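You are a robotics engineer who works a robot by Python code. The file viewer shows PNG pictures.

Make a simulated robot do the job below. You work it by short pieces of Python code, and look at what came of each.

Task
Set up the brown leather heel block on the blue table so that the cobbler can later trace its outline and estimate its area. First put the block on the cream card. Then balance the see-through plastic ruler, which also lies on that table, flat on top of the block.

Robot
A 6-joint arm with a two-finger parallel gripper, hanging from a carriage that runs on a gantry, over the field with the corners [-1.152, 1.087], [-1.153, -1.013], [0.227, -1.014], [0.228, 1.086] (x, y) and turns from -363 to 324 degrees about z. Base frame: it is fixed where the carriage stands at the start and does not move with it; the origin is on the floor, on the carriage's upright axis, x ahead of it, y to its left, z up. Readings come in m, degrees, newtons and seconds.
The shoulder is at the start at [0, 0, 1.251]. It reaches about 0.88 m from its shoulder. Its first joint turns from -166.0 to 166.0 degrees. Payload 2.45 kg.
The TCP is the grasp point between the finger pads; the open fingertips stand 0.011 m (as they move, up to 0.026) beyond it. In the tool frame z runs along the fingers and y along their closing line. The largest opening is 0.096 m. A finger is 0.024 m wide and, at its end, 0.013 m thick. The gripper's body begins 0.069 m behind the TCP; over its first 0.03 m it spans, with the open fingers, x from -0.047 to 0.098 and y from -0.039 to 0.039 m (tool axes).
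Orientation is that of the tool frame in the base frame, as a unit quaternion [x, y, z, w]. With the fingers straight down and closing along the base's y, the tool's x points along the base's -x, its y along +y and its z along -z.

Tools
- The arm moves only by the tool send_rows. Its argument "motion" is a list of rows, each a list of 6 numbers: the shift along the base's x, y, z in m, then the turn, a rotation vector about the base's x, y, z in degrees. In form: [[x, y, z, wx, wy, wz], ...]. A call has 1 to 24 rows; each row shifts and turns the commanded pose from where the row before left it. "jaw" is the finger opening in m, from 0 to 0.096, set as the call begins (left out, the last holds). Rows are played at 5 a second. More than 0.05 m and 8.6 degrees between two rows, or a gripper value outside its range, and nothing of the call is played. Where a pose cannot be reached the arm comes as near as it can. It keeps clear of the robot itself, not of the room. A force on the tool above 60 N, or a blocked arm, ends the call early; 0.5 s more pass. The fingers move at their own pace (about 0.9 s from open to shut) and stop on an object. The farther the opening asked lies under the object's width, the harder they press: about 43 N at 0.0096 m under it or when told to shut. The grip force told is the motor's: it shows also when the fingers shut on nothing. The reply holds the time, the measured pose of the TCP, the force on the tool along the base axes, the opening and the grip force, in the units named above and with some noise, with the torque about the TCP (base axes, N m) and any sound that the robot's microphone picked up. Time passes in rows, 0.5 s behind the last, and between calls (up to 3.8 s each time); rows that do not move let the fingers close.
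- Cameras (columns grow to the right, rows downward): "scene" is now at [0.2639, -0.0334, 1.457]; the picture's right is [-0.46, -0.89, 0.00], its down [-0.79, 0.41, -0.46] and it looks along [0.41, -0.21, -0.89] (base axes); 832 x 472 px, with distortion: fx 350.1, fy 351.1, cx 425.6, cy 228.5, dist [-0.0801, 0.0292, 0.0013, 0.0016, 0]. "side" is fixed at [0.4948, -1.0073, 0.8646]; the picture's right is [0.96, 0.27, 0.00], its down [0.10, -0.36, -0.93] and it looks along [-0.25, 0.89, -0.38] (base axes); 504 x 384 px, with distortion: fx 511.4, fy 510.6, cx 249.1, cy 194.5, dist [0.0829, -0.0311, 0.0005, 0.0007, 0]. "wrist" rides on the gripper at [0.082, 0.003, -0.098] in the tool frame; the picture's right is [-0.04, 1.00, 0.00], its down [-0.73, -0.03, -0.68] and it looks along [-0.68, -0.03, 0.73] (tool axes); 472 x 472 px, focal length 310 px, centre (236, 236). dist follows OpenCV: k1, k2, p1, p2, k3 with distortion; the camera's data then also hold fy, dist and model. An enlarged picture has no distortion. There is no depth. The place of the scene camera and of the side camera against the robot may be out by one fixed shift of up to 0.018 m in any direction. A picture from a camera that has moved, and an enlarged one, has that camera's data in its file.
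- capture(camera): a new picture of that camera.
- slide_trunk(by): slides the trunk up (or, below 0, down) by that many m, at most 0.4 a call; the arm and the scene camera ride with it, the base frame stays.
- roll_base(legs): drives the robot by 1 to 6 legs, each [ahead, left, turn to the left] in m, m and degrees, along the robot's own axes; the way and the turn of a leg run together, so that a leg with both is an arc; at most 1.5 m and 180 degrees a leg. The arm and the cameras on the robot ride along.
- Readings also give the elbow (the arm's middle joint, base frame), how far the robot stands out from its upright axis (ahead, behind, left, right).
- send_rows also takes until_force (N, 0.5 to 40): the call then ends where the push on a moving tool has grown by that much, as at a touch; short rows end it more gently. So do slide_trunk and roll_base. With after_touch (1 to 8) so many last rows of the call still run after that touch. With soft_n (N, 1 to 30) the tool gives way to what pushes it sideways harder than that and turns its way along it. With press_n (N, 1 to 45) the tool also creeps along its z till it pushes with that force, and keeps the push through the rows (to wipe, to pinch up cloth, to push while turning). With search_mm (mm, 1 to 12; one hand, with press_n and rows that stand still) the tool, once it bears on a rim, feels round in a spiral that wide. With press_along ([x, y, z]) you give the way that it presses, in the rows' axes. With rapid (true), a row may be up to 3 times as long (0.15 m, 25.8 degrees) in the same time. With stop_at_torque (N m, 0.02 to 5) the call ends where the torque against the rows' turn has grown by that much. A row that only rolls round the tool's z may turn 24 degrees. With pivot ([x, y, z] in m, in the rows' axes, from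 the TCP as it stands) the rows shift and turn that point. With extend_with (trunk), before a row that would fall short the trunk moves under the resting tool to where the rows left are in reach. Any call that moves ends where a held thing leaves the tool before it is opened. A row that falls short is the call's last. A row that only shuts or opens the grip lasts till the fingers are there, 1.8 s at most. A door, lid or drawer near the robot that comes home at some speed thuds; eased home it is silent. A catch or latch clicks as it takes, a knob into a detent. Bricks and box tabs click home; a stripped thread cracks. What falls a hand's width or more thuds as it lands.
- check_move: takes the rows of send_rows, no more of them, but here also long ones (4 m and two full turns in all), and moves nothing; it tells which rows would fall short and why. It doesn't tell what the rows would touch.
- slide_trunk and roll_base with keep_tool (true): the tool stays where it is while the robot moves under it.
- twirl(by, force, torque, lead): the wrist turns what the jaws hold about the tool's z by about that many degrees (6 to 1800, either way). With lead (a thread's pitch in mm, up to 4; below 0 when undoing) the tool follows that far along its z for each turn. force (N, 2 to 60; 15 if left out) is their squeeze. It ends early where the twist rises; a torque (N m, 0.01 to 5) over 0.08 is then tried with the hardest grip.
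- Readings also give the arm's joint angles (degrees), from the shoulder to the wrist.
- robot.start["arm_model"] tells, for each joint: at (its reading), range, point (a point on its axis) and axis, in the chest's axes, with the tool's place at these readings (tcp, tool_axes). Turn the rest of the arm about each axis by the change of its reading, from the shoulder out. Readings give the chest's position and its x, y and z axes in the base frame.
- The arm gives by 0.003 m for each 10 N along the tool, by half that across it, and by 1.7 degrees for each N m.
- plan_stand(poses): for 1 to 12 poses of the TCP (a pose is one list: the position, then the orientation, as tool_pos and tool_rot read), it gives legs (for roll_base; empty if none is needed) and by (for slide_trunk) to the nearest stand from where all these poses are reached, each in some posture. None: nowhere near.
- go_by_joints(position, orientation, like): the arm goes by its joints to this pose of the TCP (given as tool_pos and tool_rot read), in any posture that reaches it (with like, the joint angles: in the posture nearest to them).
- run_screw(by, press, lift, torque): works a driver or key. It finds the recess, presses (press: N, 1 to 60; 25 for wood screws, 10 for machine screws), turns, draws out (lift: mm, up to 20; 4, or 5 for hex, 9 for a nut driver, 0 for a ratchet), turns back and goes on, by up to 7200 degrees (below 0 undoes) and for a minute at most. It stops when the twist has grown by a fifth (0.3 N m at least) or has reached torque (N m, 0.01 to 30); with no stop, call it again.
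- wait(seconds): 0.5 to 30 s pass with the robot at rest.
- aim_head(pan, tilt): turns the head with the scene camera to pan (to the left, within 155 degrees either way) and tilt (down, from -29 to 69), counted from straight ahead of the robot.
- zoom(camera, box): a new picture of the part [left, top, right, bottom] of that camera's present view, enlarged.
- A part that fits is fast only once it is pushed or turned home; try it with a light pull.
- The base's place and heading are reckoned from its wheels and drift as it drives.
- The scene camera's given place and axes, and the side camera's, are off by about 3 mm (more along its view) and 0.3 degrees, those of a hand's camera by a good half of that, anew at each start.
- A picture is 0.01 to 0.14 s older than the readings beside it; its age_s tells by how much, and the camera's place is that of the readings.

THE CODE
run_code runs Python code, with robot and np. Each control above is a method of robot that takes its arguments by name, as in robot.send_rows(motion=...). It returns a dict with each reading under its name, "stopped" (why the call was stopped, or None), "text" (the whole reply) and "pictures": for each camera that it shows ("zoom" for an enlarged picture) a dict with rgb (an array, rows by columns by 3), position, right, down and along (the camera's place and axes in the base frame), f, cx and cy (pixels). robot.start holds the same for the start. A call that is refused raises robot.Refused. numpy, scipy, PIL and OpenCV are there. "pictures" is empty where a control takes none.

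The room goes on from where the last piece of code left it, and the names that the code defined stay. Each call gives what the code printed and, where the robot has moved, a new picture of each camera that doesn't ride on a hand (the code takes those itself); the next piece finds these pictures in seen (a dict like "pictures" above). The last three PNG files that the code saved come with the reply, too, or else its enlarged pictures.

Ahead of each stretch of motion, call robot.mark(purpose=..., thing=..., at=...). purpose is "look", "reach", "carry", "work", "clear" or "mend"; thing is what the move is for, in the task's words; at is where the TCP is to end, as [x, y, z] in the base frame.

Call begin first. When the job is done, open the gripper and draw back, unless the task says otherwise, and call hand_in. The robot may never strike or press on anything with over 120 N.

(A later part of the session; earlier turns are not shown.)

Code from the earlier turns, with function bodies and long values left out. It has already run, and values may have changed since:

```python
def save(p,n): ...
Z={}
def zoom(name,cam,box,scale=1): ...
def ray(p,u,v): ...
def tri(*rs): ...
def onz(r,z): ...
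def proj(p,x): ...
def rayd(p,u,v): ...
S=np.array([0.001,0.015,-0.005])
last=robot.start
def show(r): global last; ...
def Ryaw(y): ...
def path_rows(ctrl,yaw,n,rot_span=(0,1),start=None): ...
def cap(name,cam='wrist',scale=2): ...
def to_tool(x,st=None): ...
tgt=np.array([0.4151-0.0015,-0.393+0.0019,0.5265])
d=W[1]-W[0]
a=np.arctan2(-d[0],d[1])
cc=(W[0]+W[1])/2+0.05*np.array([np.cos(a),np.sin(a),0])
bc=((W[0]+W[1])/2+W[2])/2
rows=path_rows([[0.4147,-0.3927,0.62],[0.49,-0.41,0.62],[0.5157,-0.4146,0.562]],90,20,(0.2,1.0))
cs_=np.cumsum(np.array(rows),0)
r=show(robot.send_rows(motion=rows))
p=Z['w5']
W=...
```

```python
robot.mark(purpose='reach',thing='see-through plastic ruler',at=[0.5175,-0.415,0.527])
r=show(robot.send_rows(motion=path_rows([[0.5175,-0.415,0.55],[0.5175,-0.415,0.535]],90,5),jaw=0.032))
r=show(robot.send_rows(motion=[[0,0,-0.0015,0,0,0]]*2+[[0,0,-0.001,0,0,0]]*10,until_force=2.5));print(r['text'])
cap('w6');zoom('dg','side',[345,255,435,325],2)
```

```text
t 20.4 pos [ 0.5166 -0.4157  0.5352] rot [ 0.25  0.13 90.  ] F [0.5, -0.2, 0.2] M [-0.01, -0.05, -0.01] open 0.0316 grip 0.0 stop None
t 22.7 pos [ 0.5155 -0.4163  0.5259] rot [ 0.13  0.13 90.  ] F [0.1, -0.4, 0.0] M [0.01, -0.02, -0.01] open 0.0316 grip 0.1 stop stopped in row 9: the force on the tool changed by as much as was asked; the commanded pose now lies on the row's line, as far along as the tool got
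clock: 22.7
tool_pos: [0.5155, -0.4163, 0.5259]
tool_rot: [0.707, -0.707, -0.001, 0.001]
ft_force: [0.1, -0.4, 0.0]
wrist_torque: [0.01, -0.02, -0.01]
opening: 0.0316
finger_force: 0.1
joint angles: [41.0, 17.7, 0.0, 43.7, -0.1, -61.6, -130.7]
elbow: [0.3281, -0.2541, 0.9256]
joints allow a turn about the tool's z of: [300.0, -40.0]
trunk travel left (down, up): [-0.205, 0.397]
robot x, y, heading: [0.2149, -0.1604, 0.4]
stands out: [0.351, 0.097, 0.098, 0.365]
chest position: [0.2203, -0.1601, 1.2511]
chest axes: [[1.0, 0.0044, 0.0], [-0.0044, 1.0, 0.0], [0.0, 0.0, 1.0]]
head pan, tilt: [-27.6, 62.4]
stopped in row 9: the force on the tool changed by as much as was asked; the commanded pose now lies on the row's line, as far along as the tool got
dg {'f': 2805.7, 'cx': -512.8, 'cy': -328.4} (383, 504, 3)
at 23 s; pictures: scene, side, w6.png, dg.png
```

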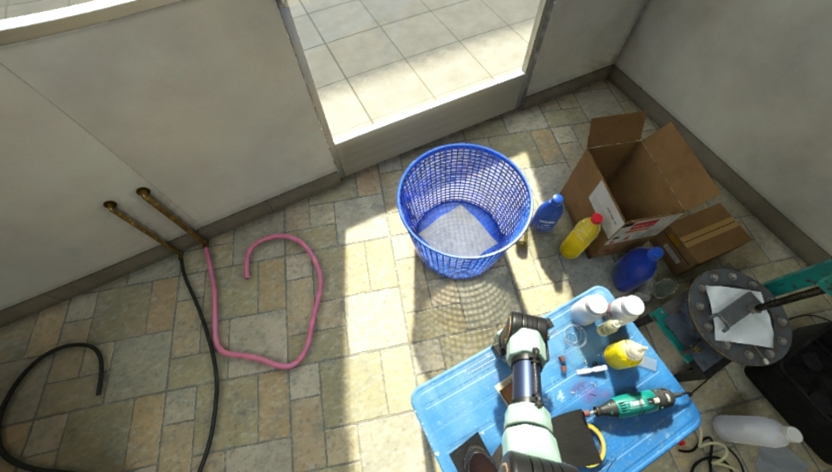

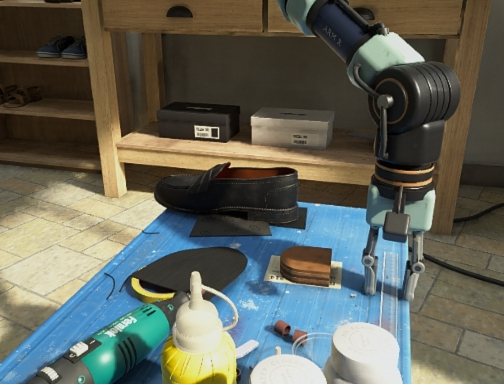

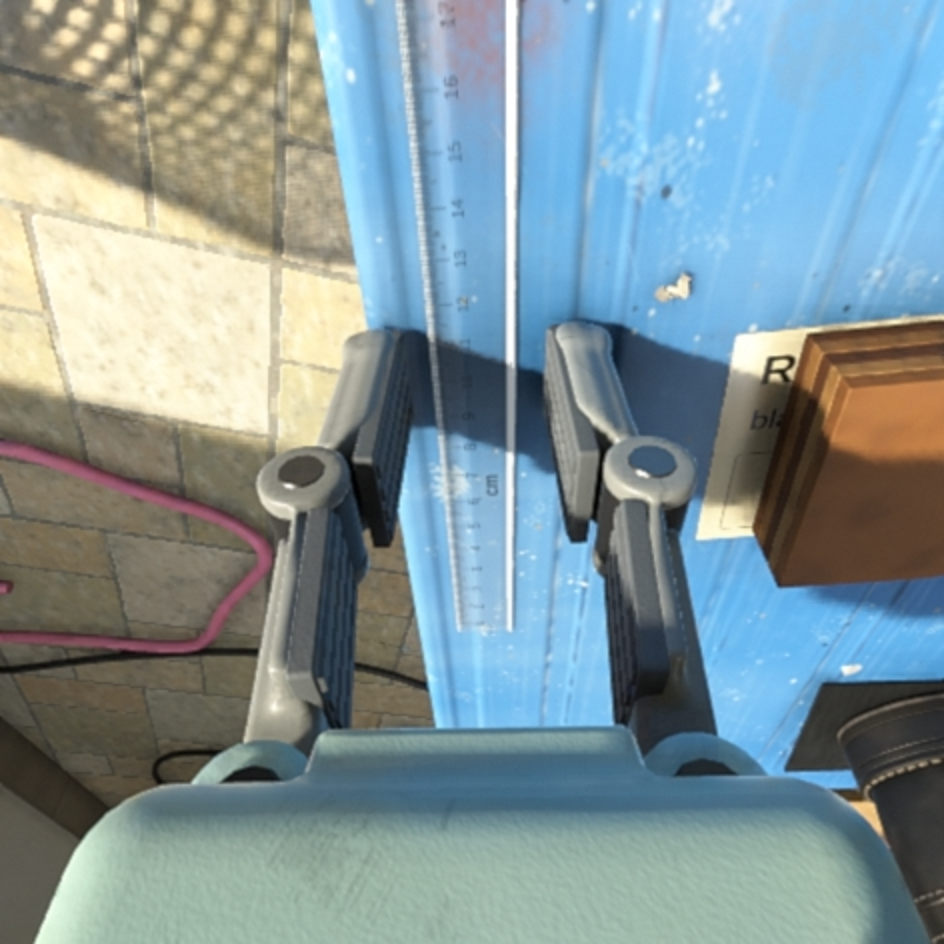

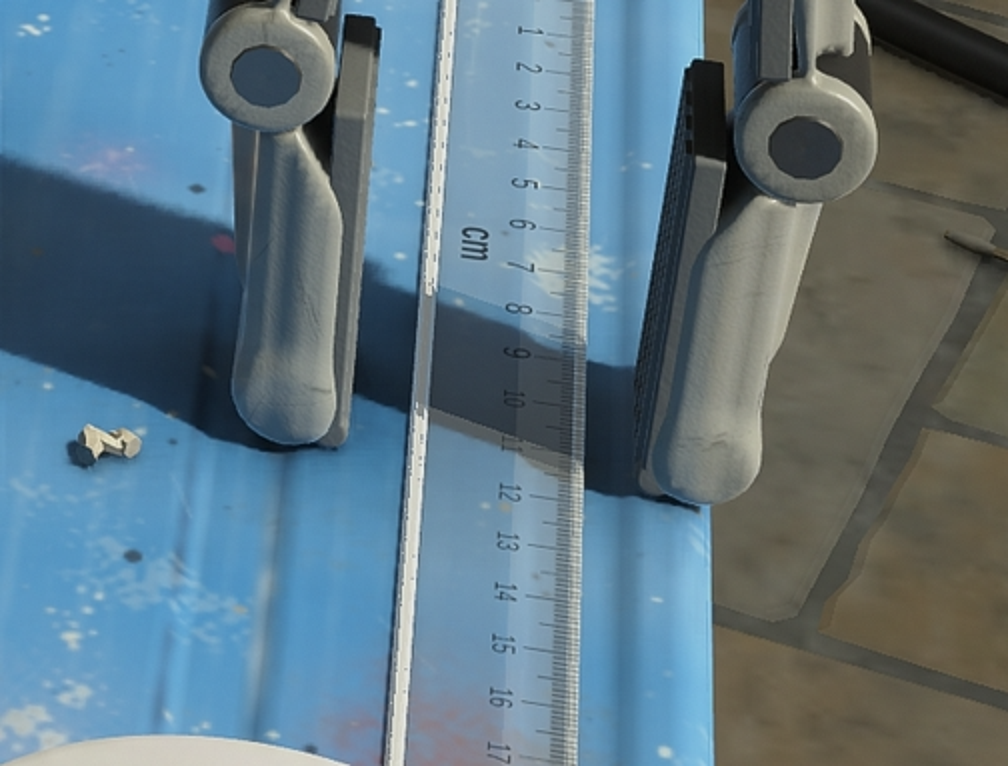

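```python
r=show(robot.send_rows(motion=[[0]*6]*2,jaw=0.014));print(r['text'])
g3=last
zoom('w7','wrist',[180,130,300,250],2);zoom('dg','side',[345,255,435,325],2)
```

```text
t 23.5 pos [ 0.516  -0.4164  0.5279] rot [ 0.13  0.13 90.16] F [-1.4, -1.0, 5.8] M [-0.02, 0.01, 0.02] open 0.0134 grip 0.1 stop None
clock: 23.5
tool_pos: [0.516, -0.4164, 0.5279]
tool_rot: [0.708, -0.706, -0.001, 0.001]
ft_force: [-1.4, -1.0, 5.8]
mean force: [-0.1, 0.23, 3.46]
wrist_torque: [-0.02, 0.01, 0.02]
opening: 0.0134
finger_force: 0.1
joint angles: [41.0, 17.6, 0.0, 44.3, -0.1, -62.0, -130.7]
elbow: [0.3281, -0.2541, 0.9256]
joints allow a turn about the tool's z of: [300.0, -40.0]
trunk travel left (down, up): [-0.205, 0.397]
robot x, y, heading: [0.2149, -0.1604, 0.4]
stands out: [0.351, 0.097, 0.097, 0.366]
chest position: [0.2203, -0.1602, 1.2512]
chest axes: [[1.0, 0.0044, 0.0], [-0.0044, 1.0, -0.0001], [0.0, 0.0001, 1.0]]
head pan, tilt: [-27.6, 62.4]
w7 {'f': 1218.4, 'cx': 220.3, 'cy': 416.9} (472, 472, 3)
dg {'f': 2805.7, 'cx': -512.8, 'cy': -328.4} (383, 504, 3)
at 24 s; pictures: scene, side, w7.png, dg.png
```

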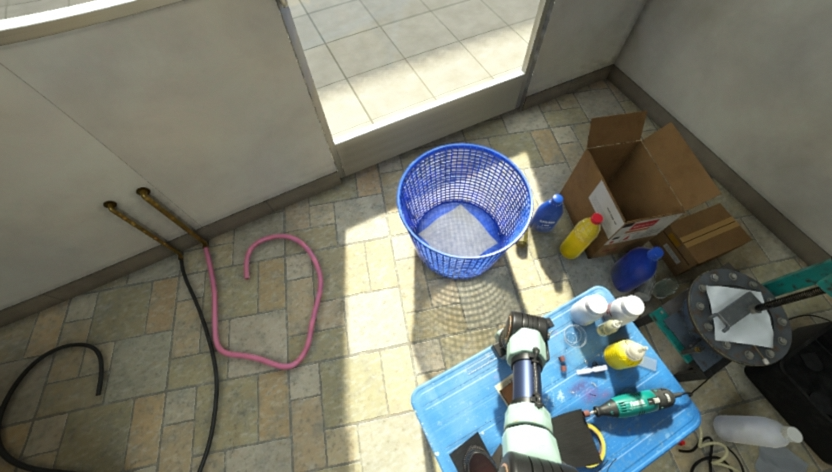

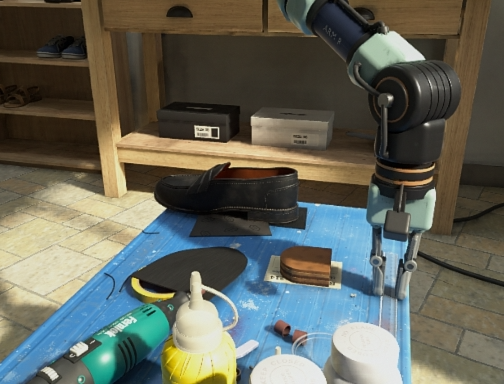

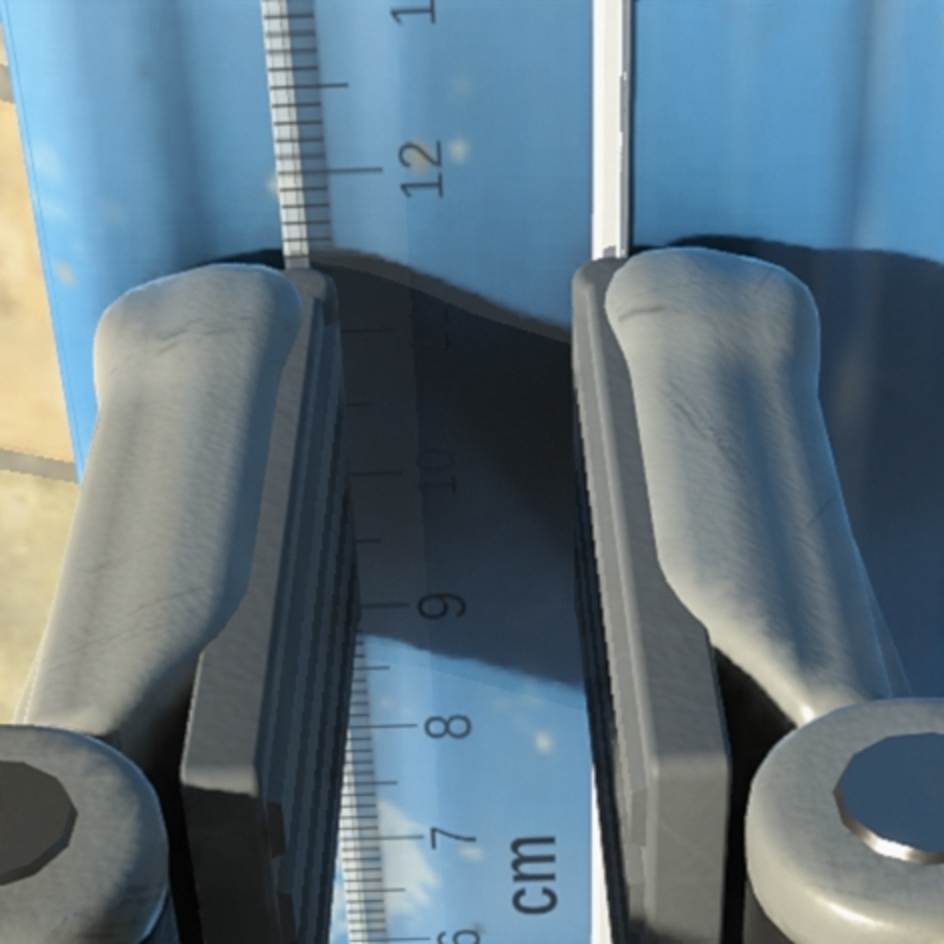

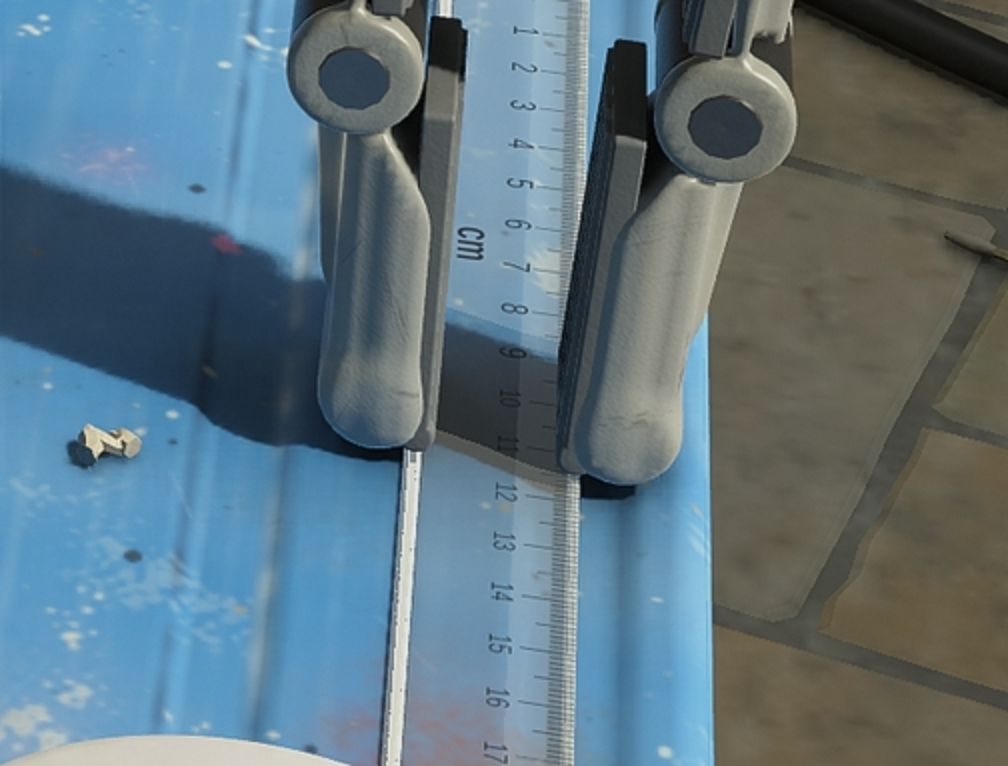

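```python
robot.mark(purpose='mend',thing='see-through plastic ruler',at=[0.5165,-0.416,0.526])
r=show(robot.send_rows(motion=[[0,0,0.003,0,0,0]]))
r=show(robot.send_rows(motion=[[0.0004,0,0,0,0,0],[0,0,-0.001,0,0,0],[0,0,-0.002,0,0,0],[0,0,-0.0012,0,0,0],[0,0,-0.0008,0,0,0],[0]*6,[0]*6],jaw=0.028));print(r.get('mean force'))
zoom('w7','wrist',[180,130,300,250],2);zoom('dg2','side',[350,260,434,324],2)
```

```text
t 24.0 pos [ 0.5155 -0.4165  0.5277] rot [ 0.25  0.13 90.  ] F [-0.7, 0.2, 0.4] M [0.01, -0.02, -0.06] open 0.0134 grip 0.0 stop None
t 26.0 pos [ 0.518  -0.4145  0.5265] rot [ 0.13 -0.   90.  ] F [-1.1, 1.3, 4.6] M [0.07, -0.04, -0.01] open 0.0276 grip 0.1 stop None
[-0.66, 1.18, 4.63]
w7 {'f': 1218.4, 'cx': 220.3, 'cy': 416.9} (472, 472, 3)
dg2 {'f': 3068.3, 'cx': -596.2, 'cy': -388.7} (383, 504, 3)
at 26 s; pictures: scene, side, w7.png, dg2.png
```

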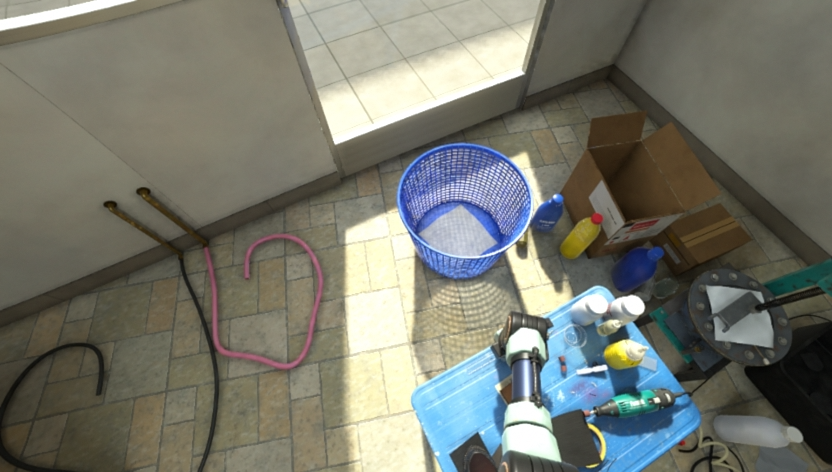

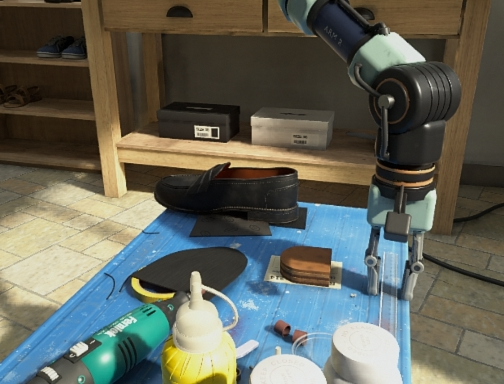

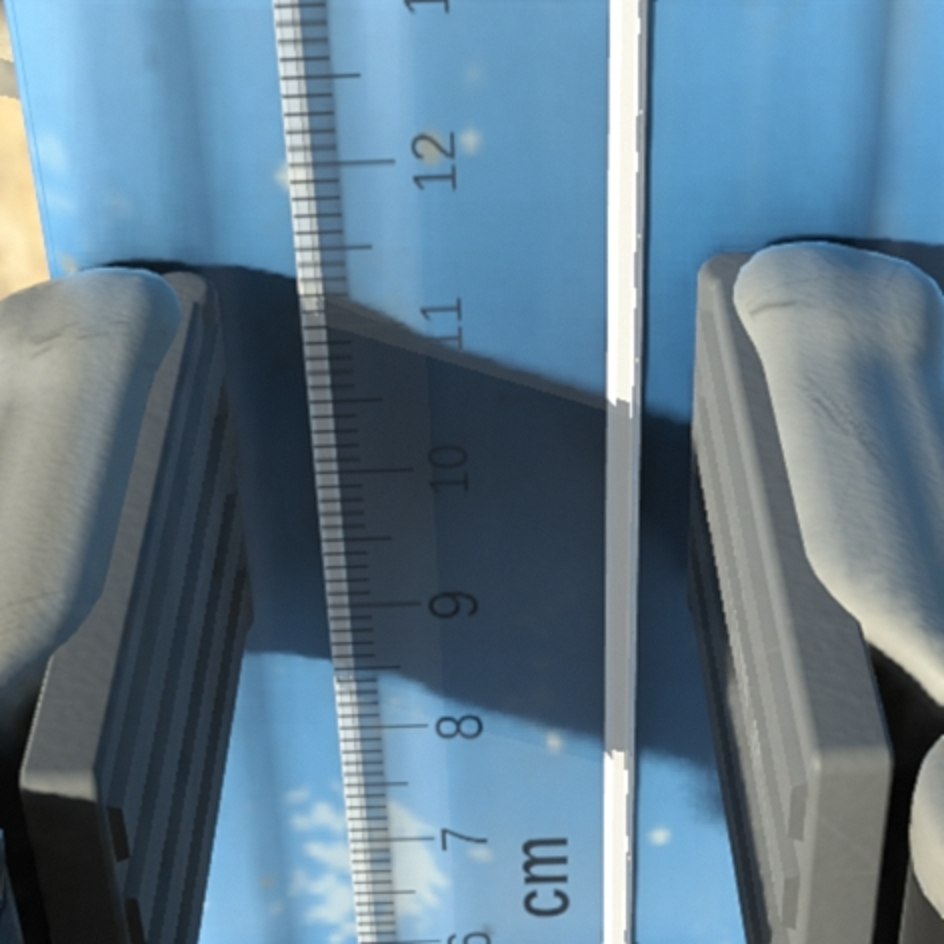

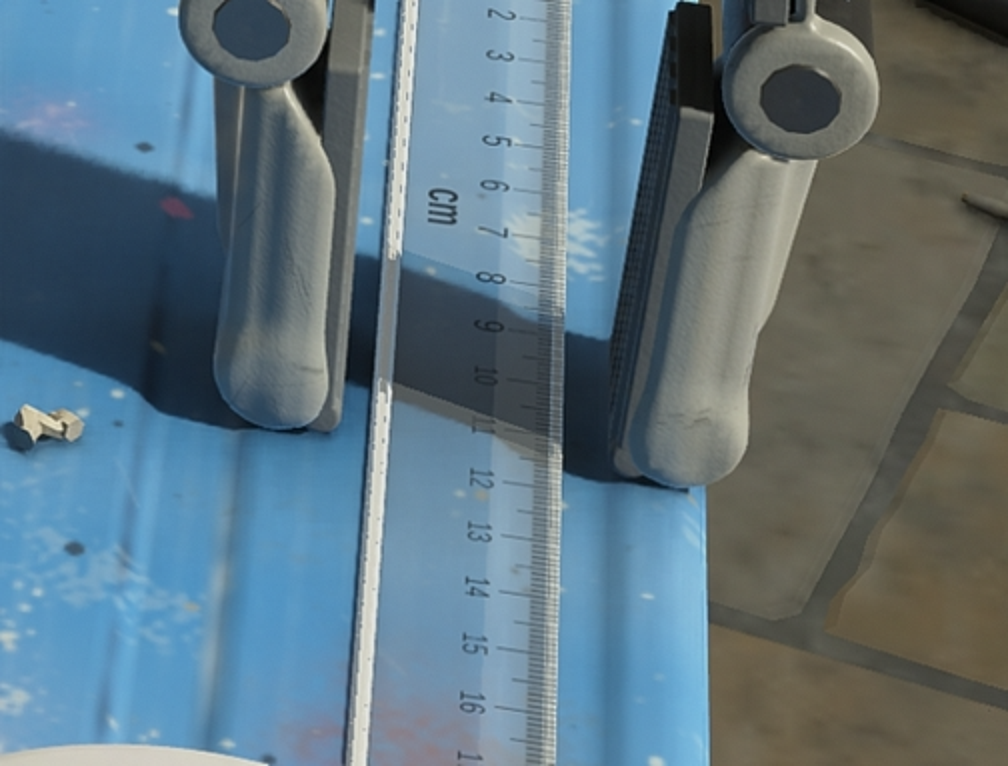

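```python
r=show(robot.send_rows(motion=[[0]*6]*2,jaw=0.0185));print(r.get('mean force'))
g3=last
zoom('w8','wrist',[180,130,300,250],2);zoom('dg3','side',[350,260,434,324],2)
```

```text
t 26.8 pos [ 0.5178 -0.4169  0.5271] rot [ 0.13 -0.13 89.84] F [-0.4, 0.8, 7.1] M [0.04, 0.03, -0.04] open 0.0176 grip 0.6 stop None
[-0.11, 1.25, 6.9]
w8 {'f': 1218.4, 'cx': 220.3, 'cy': 416.9} (472, 472, 3)
dg3 {'f': 3068.3, 'cx': -596.2, 'cy': -388.7} (383, 504, 3)
at 27 s; pictures: scene, side, w8.png, dg3.png
```

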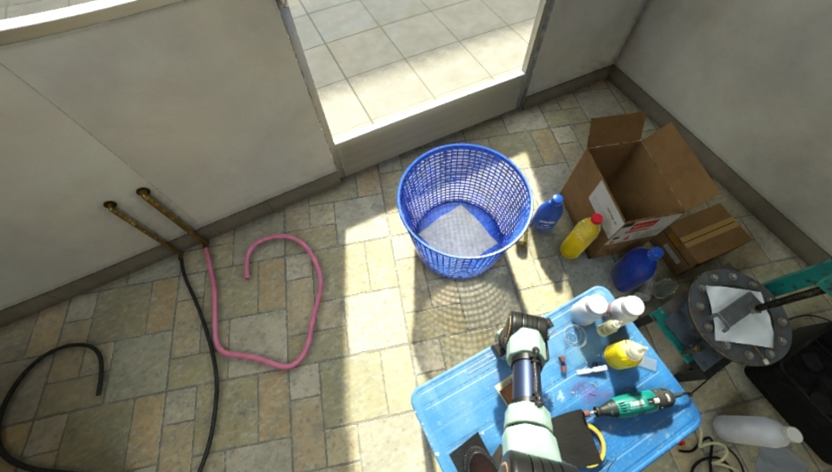

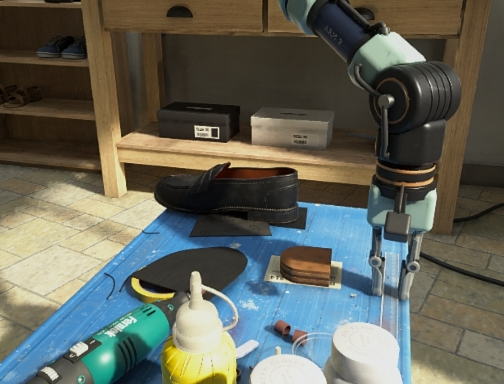

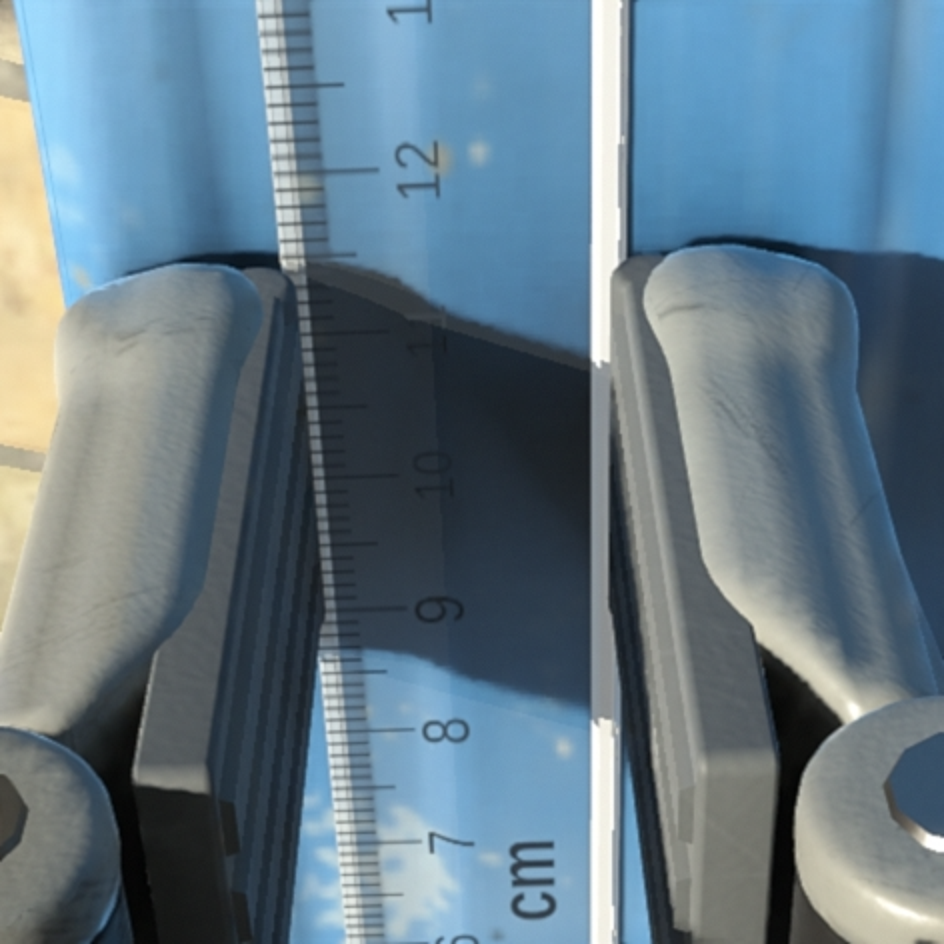

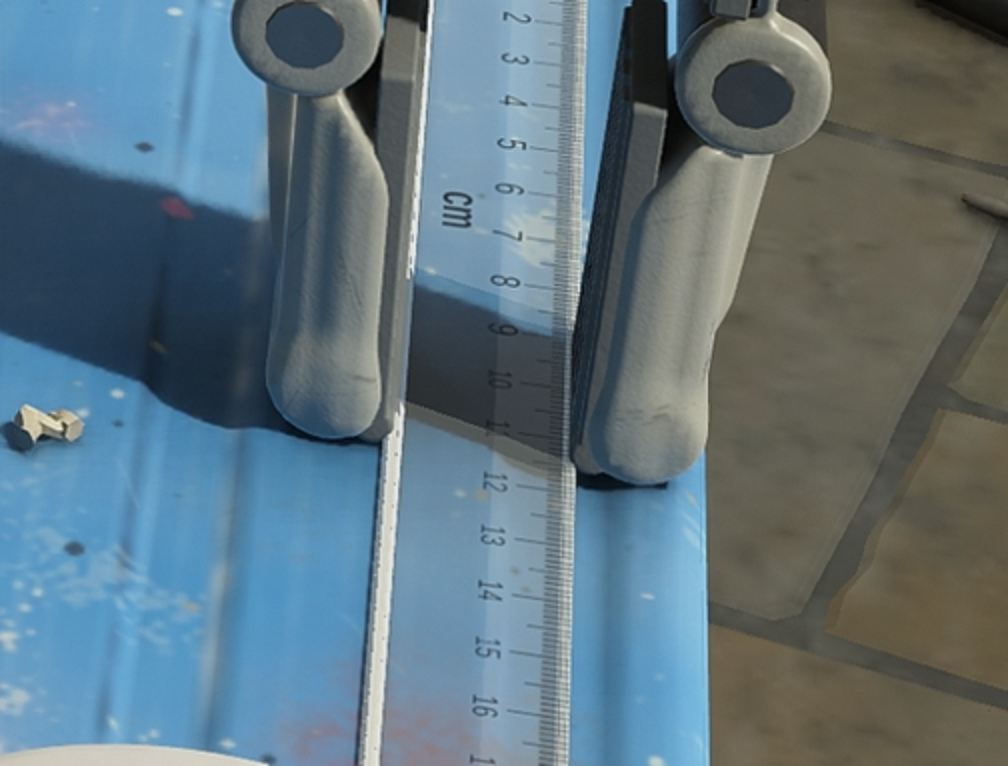

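```python
robot.mark(purpose='carry',thing='see-through plastic ruler',at=[0.409,-0.392,0.548])
r=show(robot.send_rows(motion=[[0,0,0.002,0,0,0],[0,0,0.002,0,0,0],[0,0,0.003,0,0,0]]));print(r['text'])
zoom('w9','wrist',[180,130,300,250],2);zoom('dg4','side',[350,260,434,324],2);cap('w9f')
```

```text
t 27.9 pos [ 0.5165 -0.4163  0.5316] rot [ 0.25  0.   89.84] F [-0.4, -0.6, -0.8] M [-0.01, 0.01, 0.0] open 0.0176 grip 0.1 stop None
clock: 27.9
tool_pos: [0.5165, -0.4163, 0.5316]
tool_rot: [-0.706, 0.708, 0.002, 0.0]
ft_force: [-0.4, -0.6, -0.8]
wrist_torque: [-0.01, 0.01, 0.0]
opening: 0.0176
finger_force: 0.1
joint angles: [41.2, 16.9, 0.0, 46.0, 0.0, -63.1, -130.7]
elbow: [0.3239, -0.2497, 0.9218]
joints allow a turn about the tool's z of: [300.0, -40.0]
trunk travel left (down, up): [-0.205, 0.397]
robot x, y, heading: [0.2149, -0.1604, 0.4]
stands out: [0.349, 0.097, 0.098, 0.366]
chest position: [0.2203, -0.1601, 1.2511]
chest axes: [[1.0, 0.0044, 0.0], [-0.0044, 1.0, 0.0], [0.0, 0.0, 1.0]]
head pan, tilt: [-27.6, 62.4]
w9 {'f': 1218.4, 'cx': 220.3, 'cy': 416.9} (472, 472, 3)
dg4 {'f': 3068.3, 'cx': -596.2, 'cy': -388.7} (383, 504, 3)
at 28 s; pictures: scene, side, w9.png, dg4.png, w9f.png
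```

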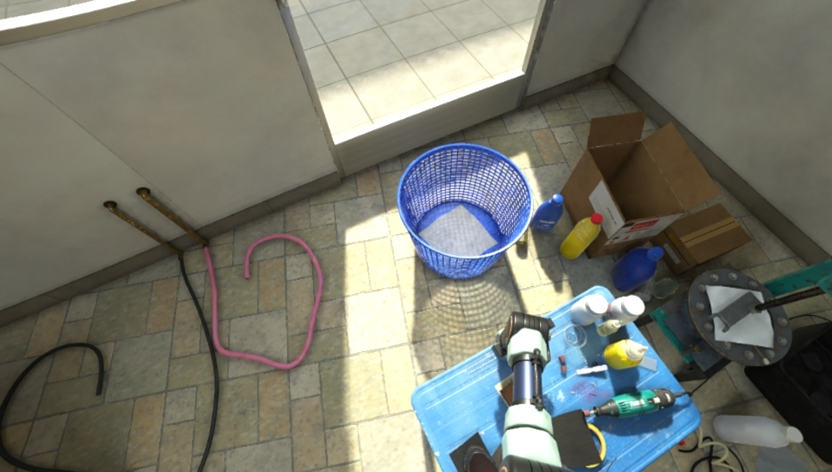

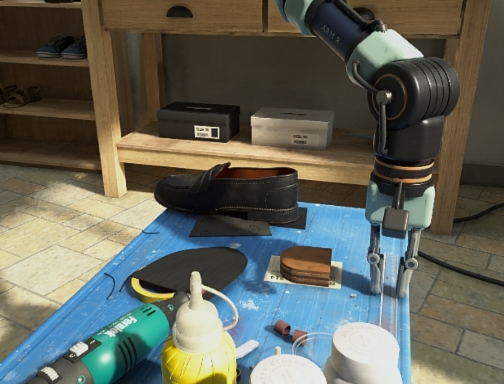

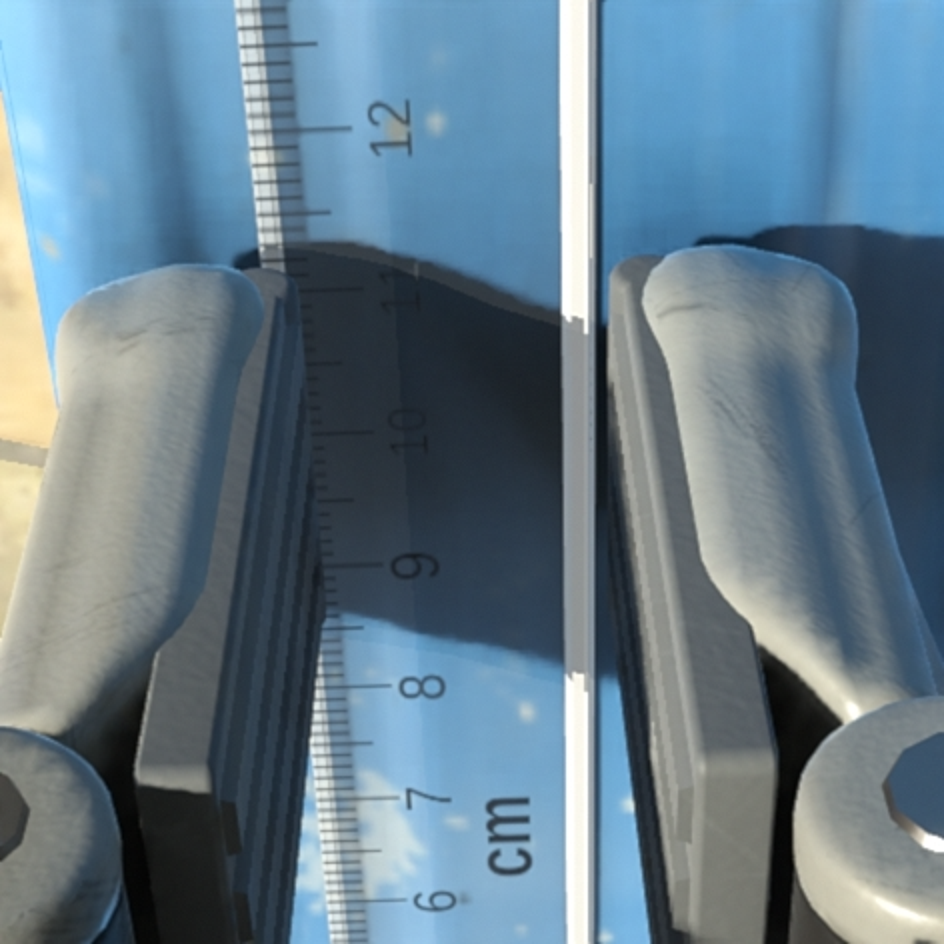

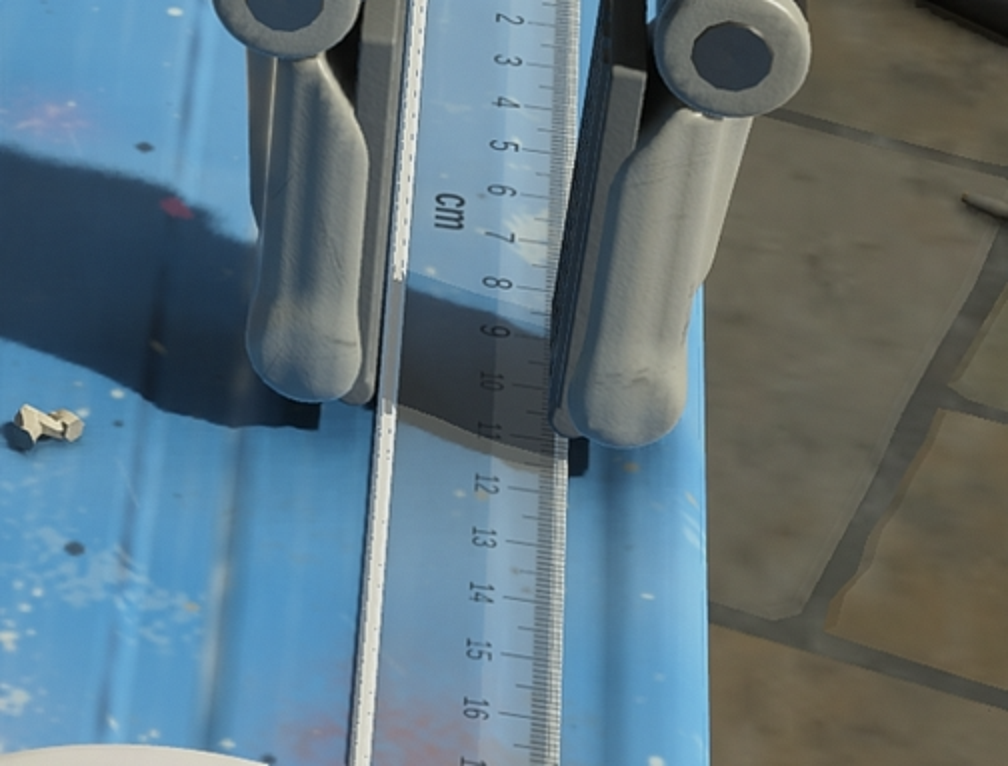

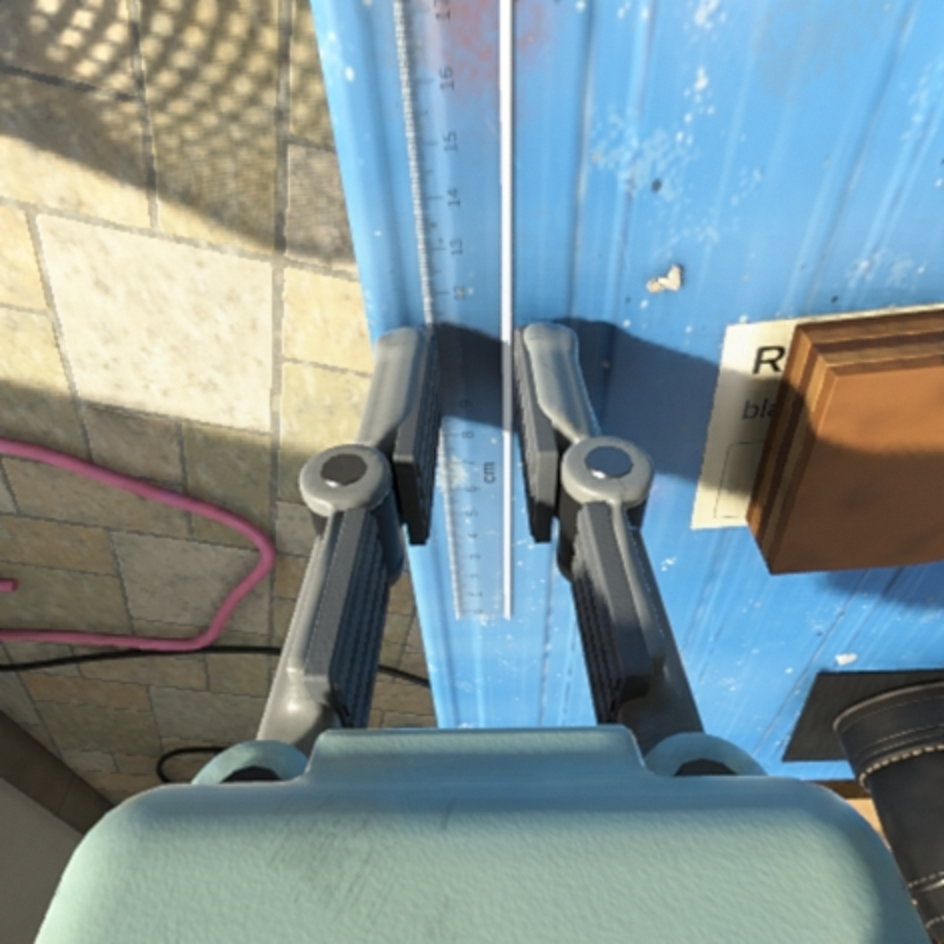

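```python
p=Z['w1']
print('far edge',[onz(ray(p,u/2,v/2),0.5015) for u,v in [(562,5),(563,135),(563,378),(553,410),(525,438),(480,451),(300,463)]])
p=Z['w2']
print('far edge',[onz(ray(p,u/2,v/2),0.5015) for u,v in [(580,5),(579,210),(560,525),(480,567)]])
p=Z['sb']
print('scene',[onz(ray(p,u,v),0.5065)+S for u,v in [(322,408),(354,472),(196,160),(200,95),(250,38),(320,3)]])
p=Z['w9f']
print('side edge',[onz(ray(p,u/2,v/2),0.5015) for u,v in [(311,5),(372,335),(440,722)]])
print('ruler end',[onz(ray(p,u/2,v/2),0.5035) for u,v in [(456,619),(511,618),(393,2),(513,2)]])
zoom('dg5','side',[320,190,430,300],2)
```

```text
far edge [array([ 0.4029, -0.1476,  0.5015]), array([ 0.4309, -0.1476,  0.5015]), array([ 0.5087, -0.1484,  0.5015]), array([ 0.5224, -0.1522,  0.5015]), array([ 0.5346, -0.1631,  0.5015]), array([ 0.5392, -0.1808,  0.5015]), array([ 0.5375, -0.2522,  0.5015])]
far edge [array([ 0.3979, -0.1487,  0.5015]), array([ 0.4302, -0.1486,  0.5015]), array([ 0.5215, -0.1534,  0.5015]), array([ 0.5386, -0.1789,  0.5015])]
scene [array([ 0.432 , -0.1495,  0.5015]), array([ 0.412 , -0.149 ,  0.5015]), array([ 0.5129, -0.1513,  0.5015]), array([ 0.53  , -0.1616,  0.5015]), array([ 0.5387, -0.1832,  0.5015]), array([ 0.5387, -0.2072,  0.5015])]
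side edge [array([ 0.54  , -0.4854,  0.5015]), array([ 0.5396, -0.4233,  0.5015]), array([ 0.5397, -0.2251,  0.5015])]
ruler end [array([ 0.5271, -0.3091,  0.5035]), array([ 0.5075, -0.3088,  0.5035]), array([ 0.5262, -0.4853,  0.5035]), array([ 0.5066, -0.4844,  0.5035])]
dg5 {'f': 1785.9, 'cx': -183.8, 'cy': 15.7} (383, 504, 3)
at 28 s; pictures: dg5.png
```

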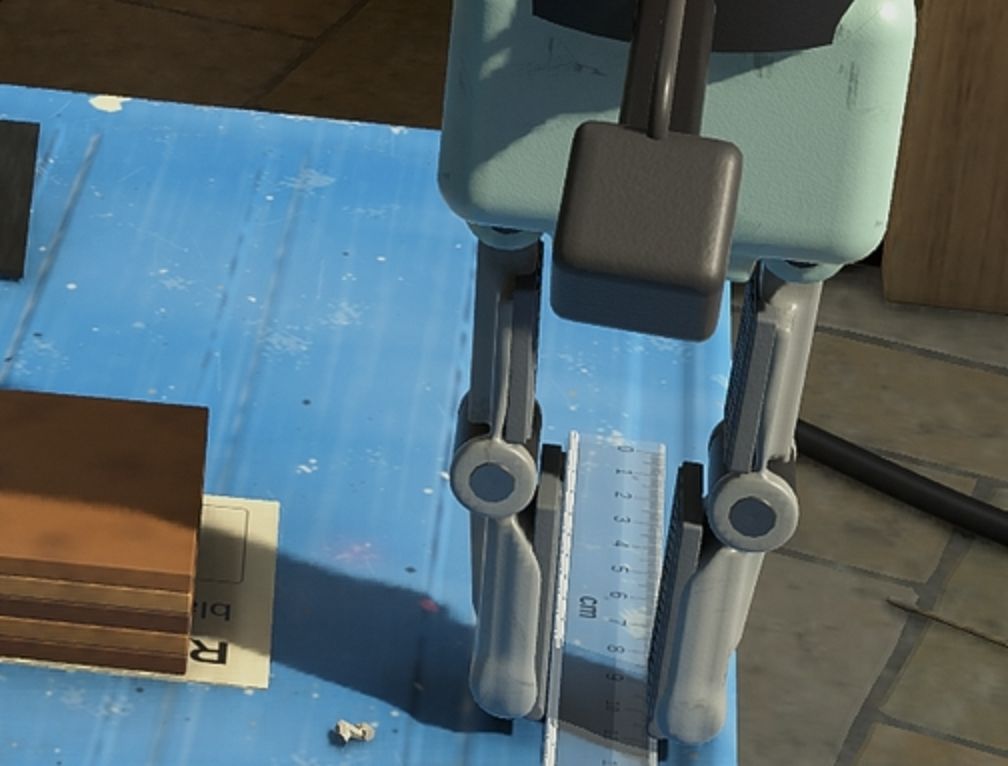

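```python
robot.mark(purpose='work',thing='see-through plastic ruler',at=[0.499,-0.183,0.527])
r=show(robot.send_rows(motion=[[0,0,-0.003,0,0,0],[0,0,-0.002,0,0,0],[0,0,-0.001,0,0,0]]))
zoom('w10','wrist',[180,130,300,250],2)
r=show(robot.send_rows(motion=[[-0.0002,0.002,0,0,0,0],[-0.0004,0.005,0,0,0,0],[-0.0006,0.008,0,0,0,0],[-0.0006,0.008,0,0,0,0]],press_n=4));print(r['text'])
zoom('w11','wrist',[180,130,300,250],2);cap('w11f')
```

```text
t 28.6 pos [ 0.5172 -0.4179  0.5263] rot [ 0.    0.   89.84] F [-0.7, -0.2, 5.7] M [0.03, -0.05, -0.03] open 0.0176 grip 0.6 stop None
w10 {'f': 1218.4, 'cx': 220.3, 'cy': 416.9} (472, 472, 3)
t 29.9 pos [ 0.5162 -0.3942  0.528 ] rot [ 0.    0.   89.84] F [-0.6, -1.8, 4.5] M [-0.01, -0.03, 0.02] open 0.0176 grip 0.6 stop None
clock: 29.9
tool_pos: [0.5162, -0.3942, 0.528]
tool_rot: [-0.706, 0.708, 0.0, 0.0]
ft_force: [-0.6, -1.8, 4.5]
wrist_torque: [-0.01, -0.03, 0.02]
opening: 0.0176
finger_force: 0.6
joint angles: [38.5, 13.8, 0.0, 49.9, -0.1, -63.7, -128.1]
elbow: [0.3151, -0.2345, 0.916]
joints allow a turn about the tool's z of: [300.0, -40.0]
trunk travel left (down, up): [-0.205, 0.397]
robot x, y, heading: [0.2149, -0.1604, 0.4]
stands out: [0.349, 0.097, 0.097, 0.343]
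chest position: [0.2211, -0.1604, 1.2517]
chest axes: [[1.0, 0.0044, 0.0001], [-0.0044, 1.0, -0.0003], [-0.0001, 0.0003, 1.0]]
head pan, tilt: [-27.6, 62.4]
w11 {'f': 1218.4, 'cx': 220.3, 'cy': 416.9} (472, 472, 3)
at 30 s; pictures: scene, side, w10.png, w11.png, w11f.png
```

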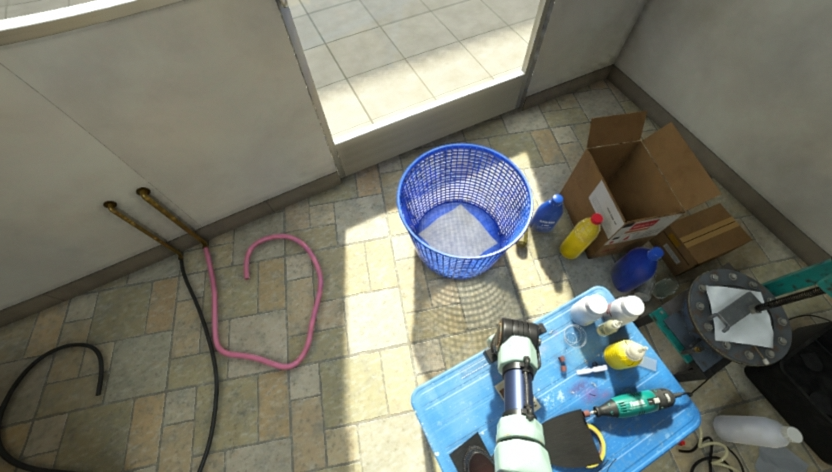

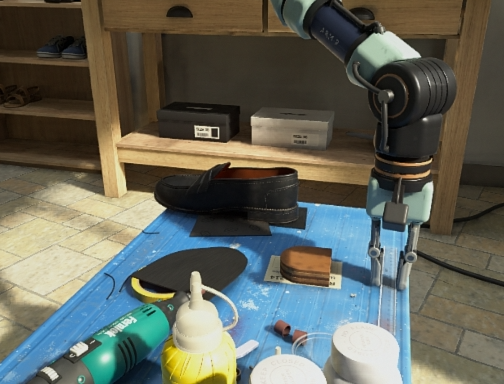

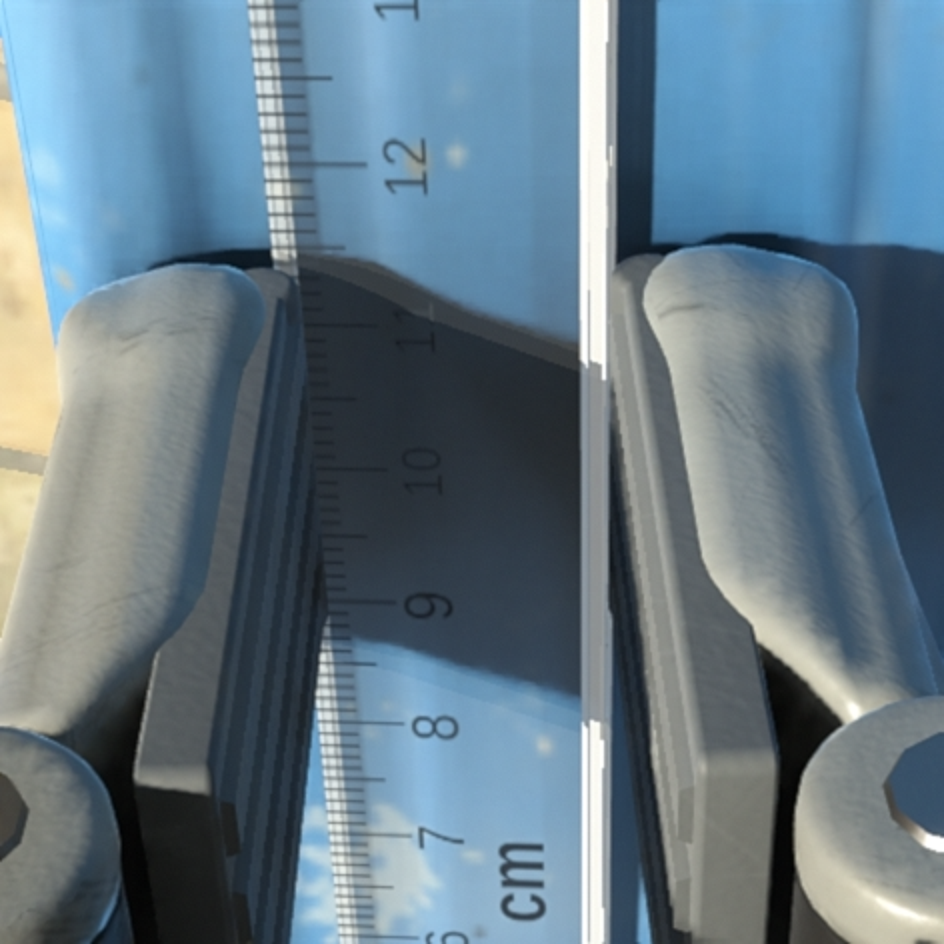

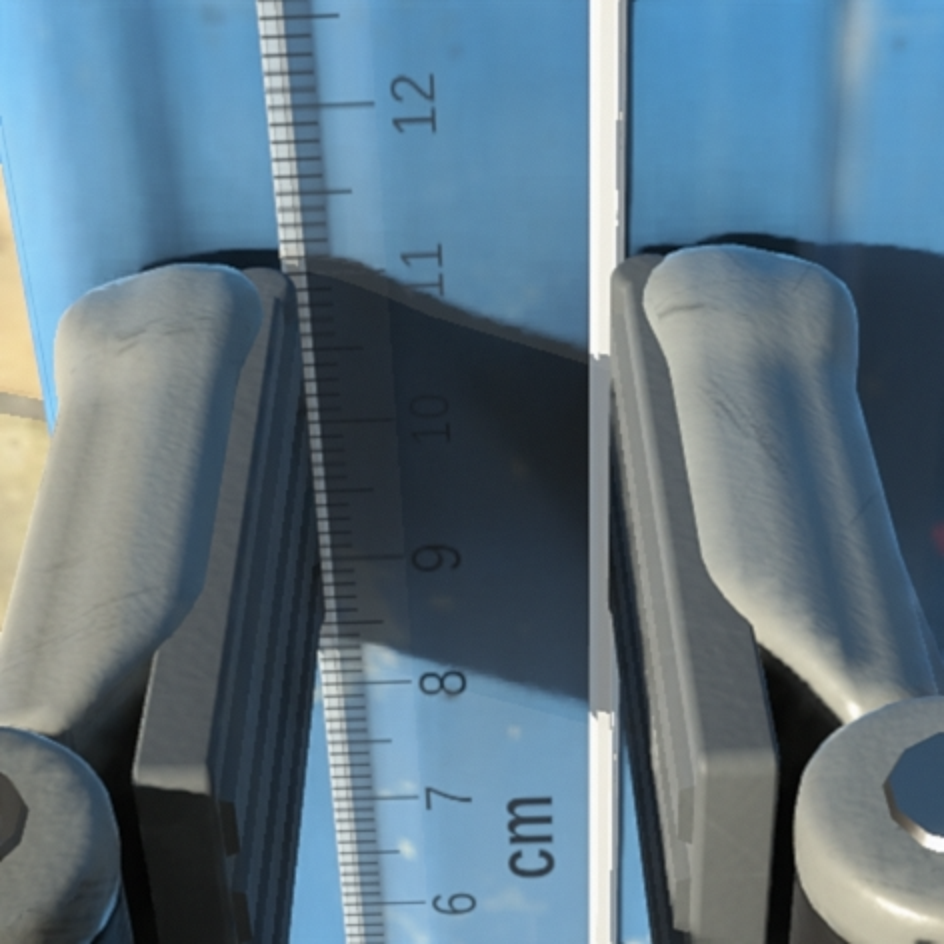

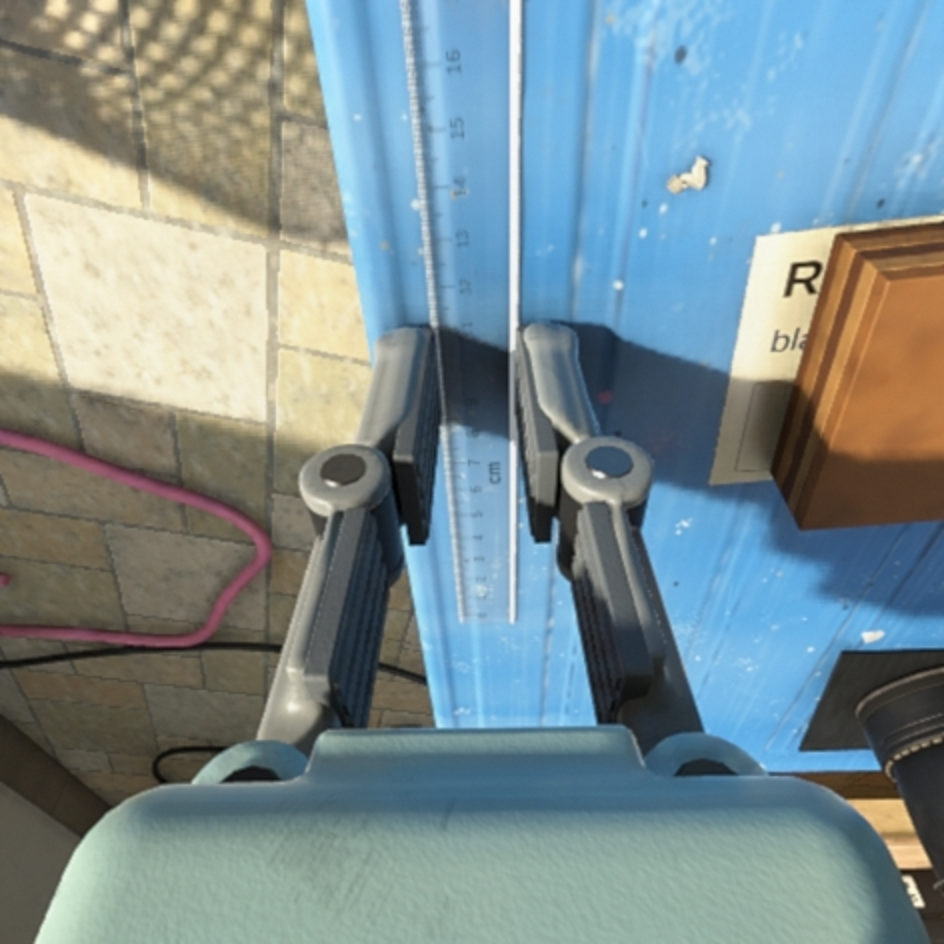

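```python
robot.mark(purpose='work',thing='see-through plastic ruler',at=[0.500,-0.181,0.527])
rows=path_rows([[0.500,-0.181,last['tool_pos'][2]]],None,16)
r=show(robot.send_rows(motion=rows,press_n=4));print(r['text'])
zoom('w12','wrist',[180,130,300,250],2);cap('w12f');zoom('dg6','side',[330,170,430,260],2)
```

```text
t 33.4 pos [ 0.4987 -0.18    0.5281] rot [ 0.    0.13 89.84] F [-0.1, -0.9, 3.9] M [-0.01, 0.0, -0.05] open 0.0176 grip 0.2 stop None
clock: 33.4
tool_pos: [0.4987, -0.18, 0.5281]
tool_rot: [-0.706, 0.708, 0.0, -0.001]
ft_force: [-0.1, -0.9, 3.9]
wrist_torque: [-0.01, 0.0, -0.05]
opening: 0.0176
finger_force: 0.2
joint angles: [4.3, -4.3, 0.0, 72.5, -0.1, -68.3, -93.8]
elbow: [0.2312, -0.1598, 0.8941]
joints allow a turn about the tool's z of: [260.0, -70.0]
trunk travel left (down, up): [-0.205, 0.397]
robot x, y, heading: [0.2149, -0.1604, 0.4]
stands out: [0.319, 0.094, 0.097, 0.133]
chest position: [0.221, -0.1603, 1.2517]
chest axes: [[1.0, 0.0044, 0.0001], [-0.0044, 1.0, -0.0002], [-0.0001, 0.0002, 1.0]]
head pan, tilt: [-27.6, 62.4]
w12 {'f': 1218.4, 'cx': 220.3, 'cy': 416.9} (472, 472, 3)
dg6 {'f': 2178.6, 'cx': -301.0, 'cy': 104.4} (383, 504, 3)
at 33 s; pictures: scene, side, w12.png, w12f.png, dg6.png
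```

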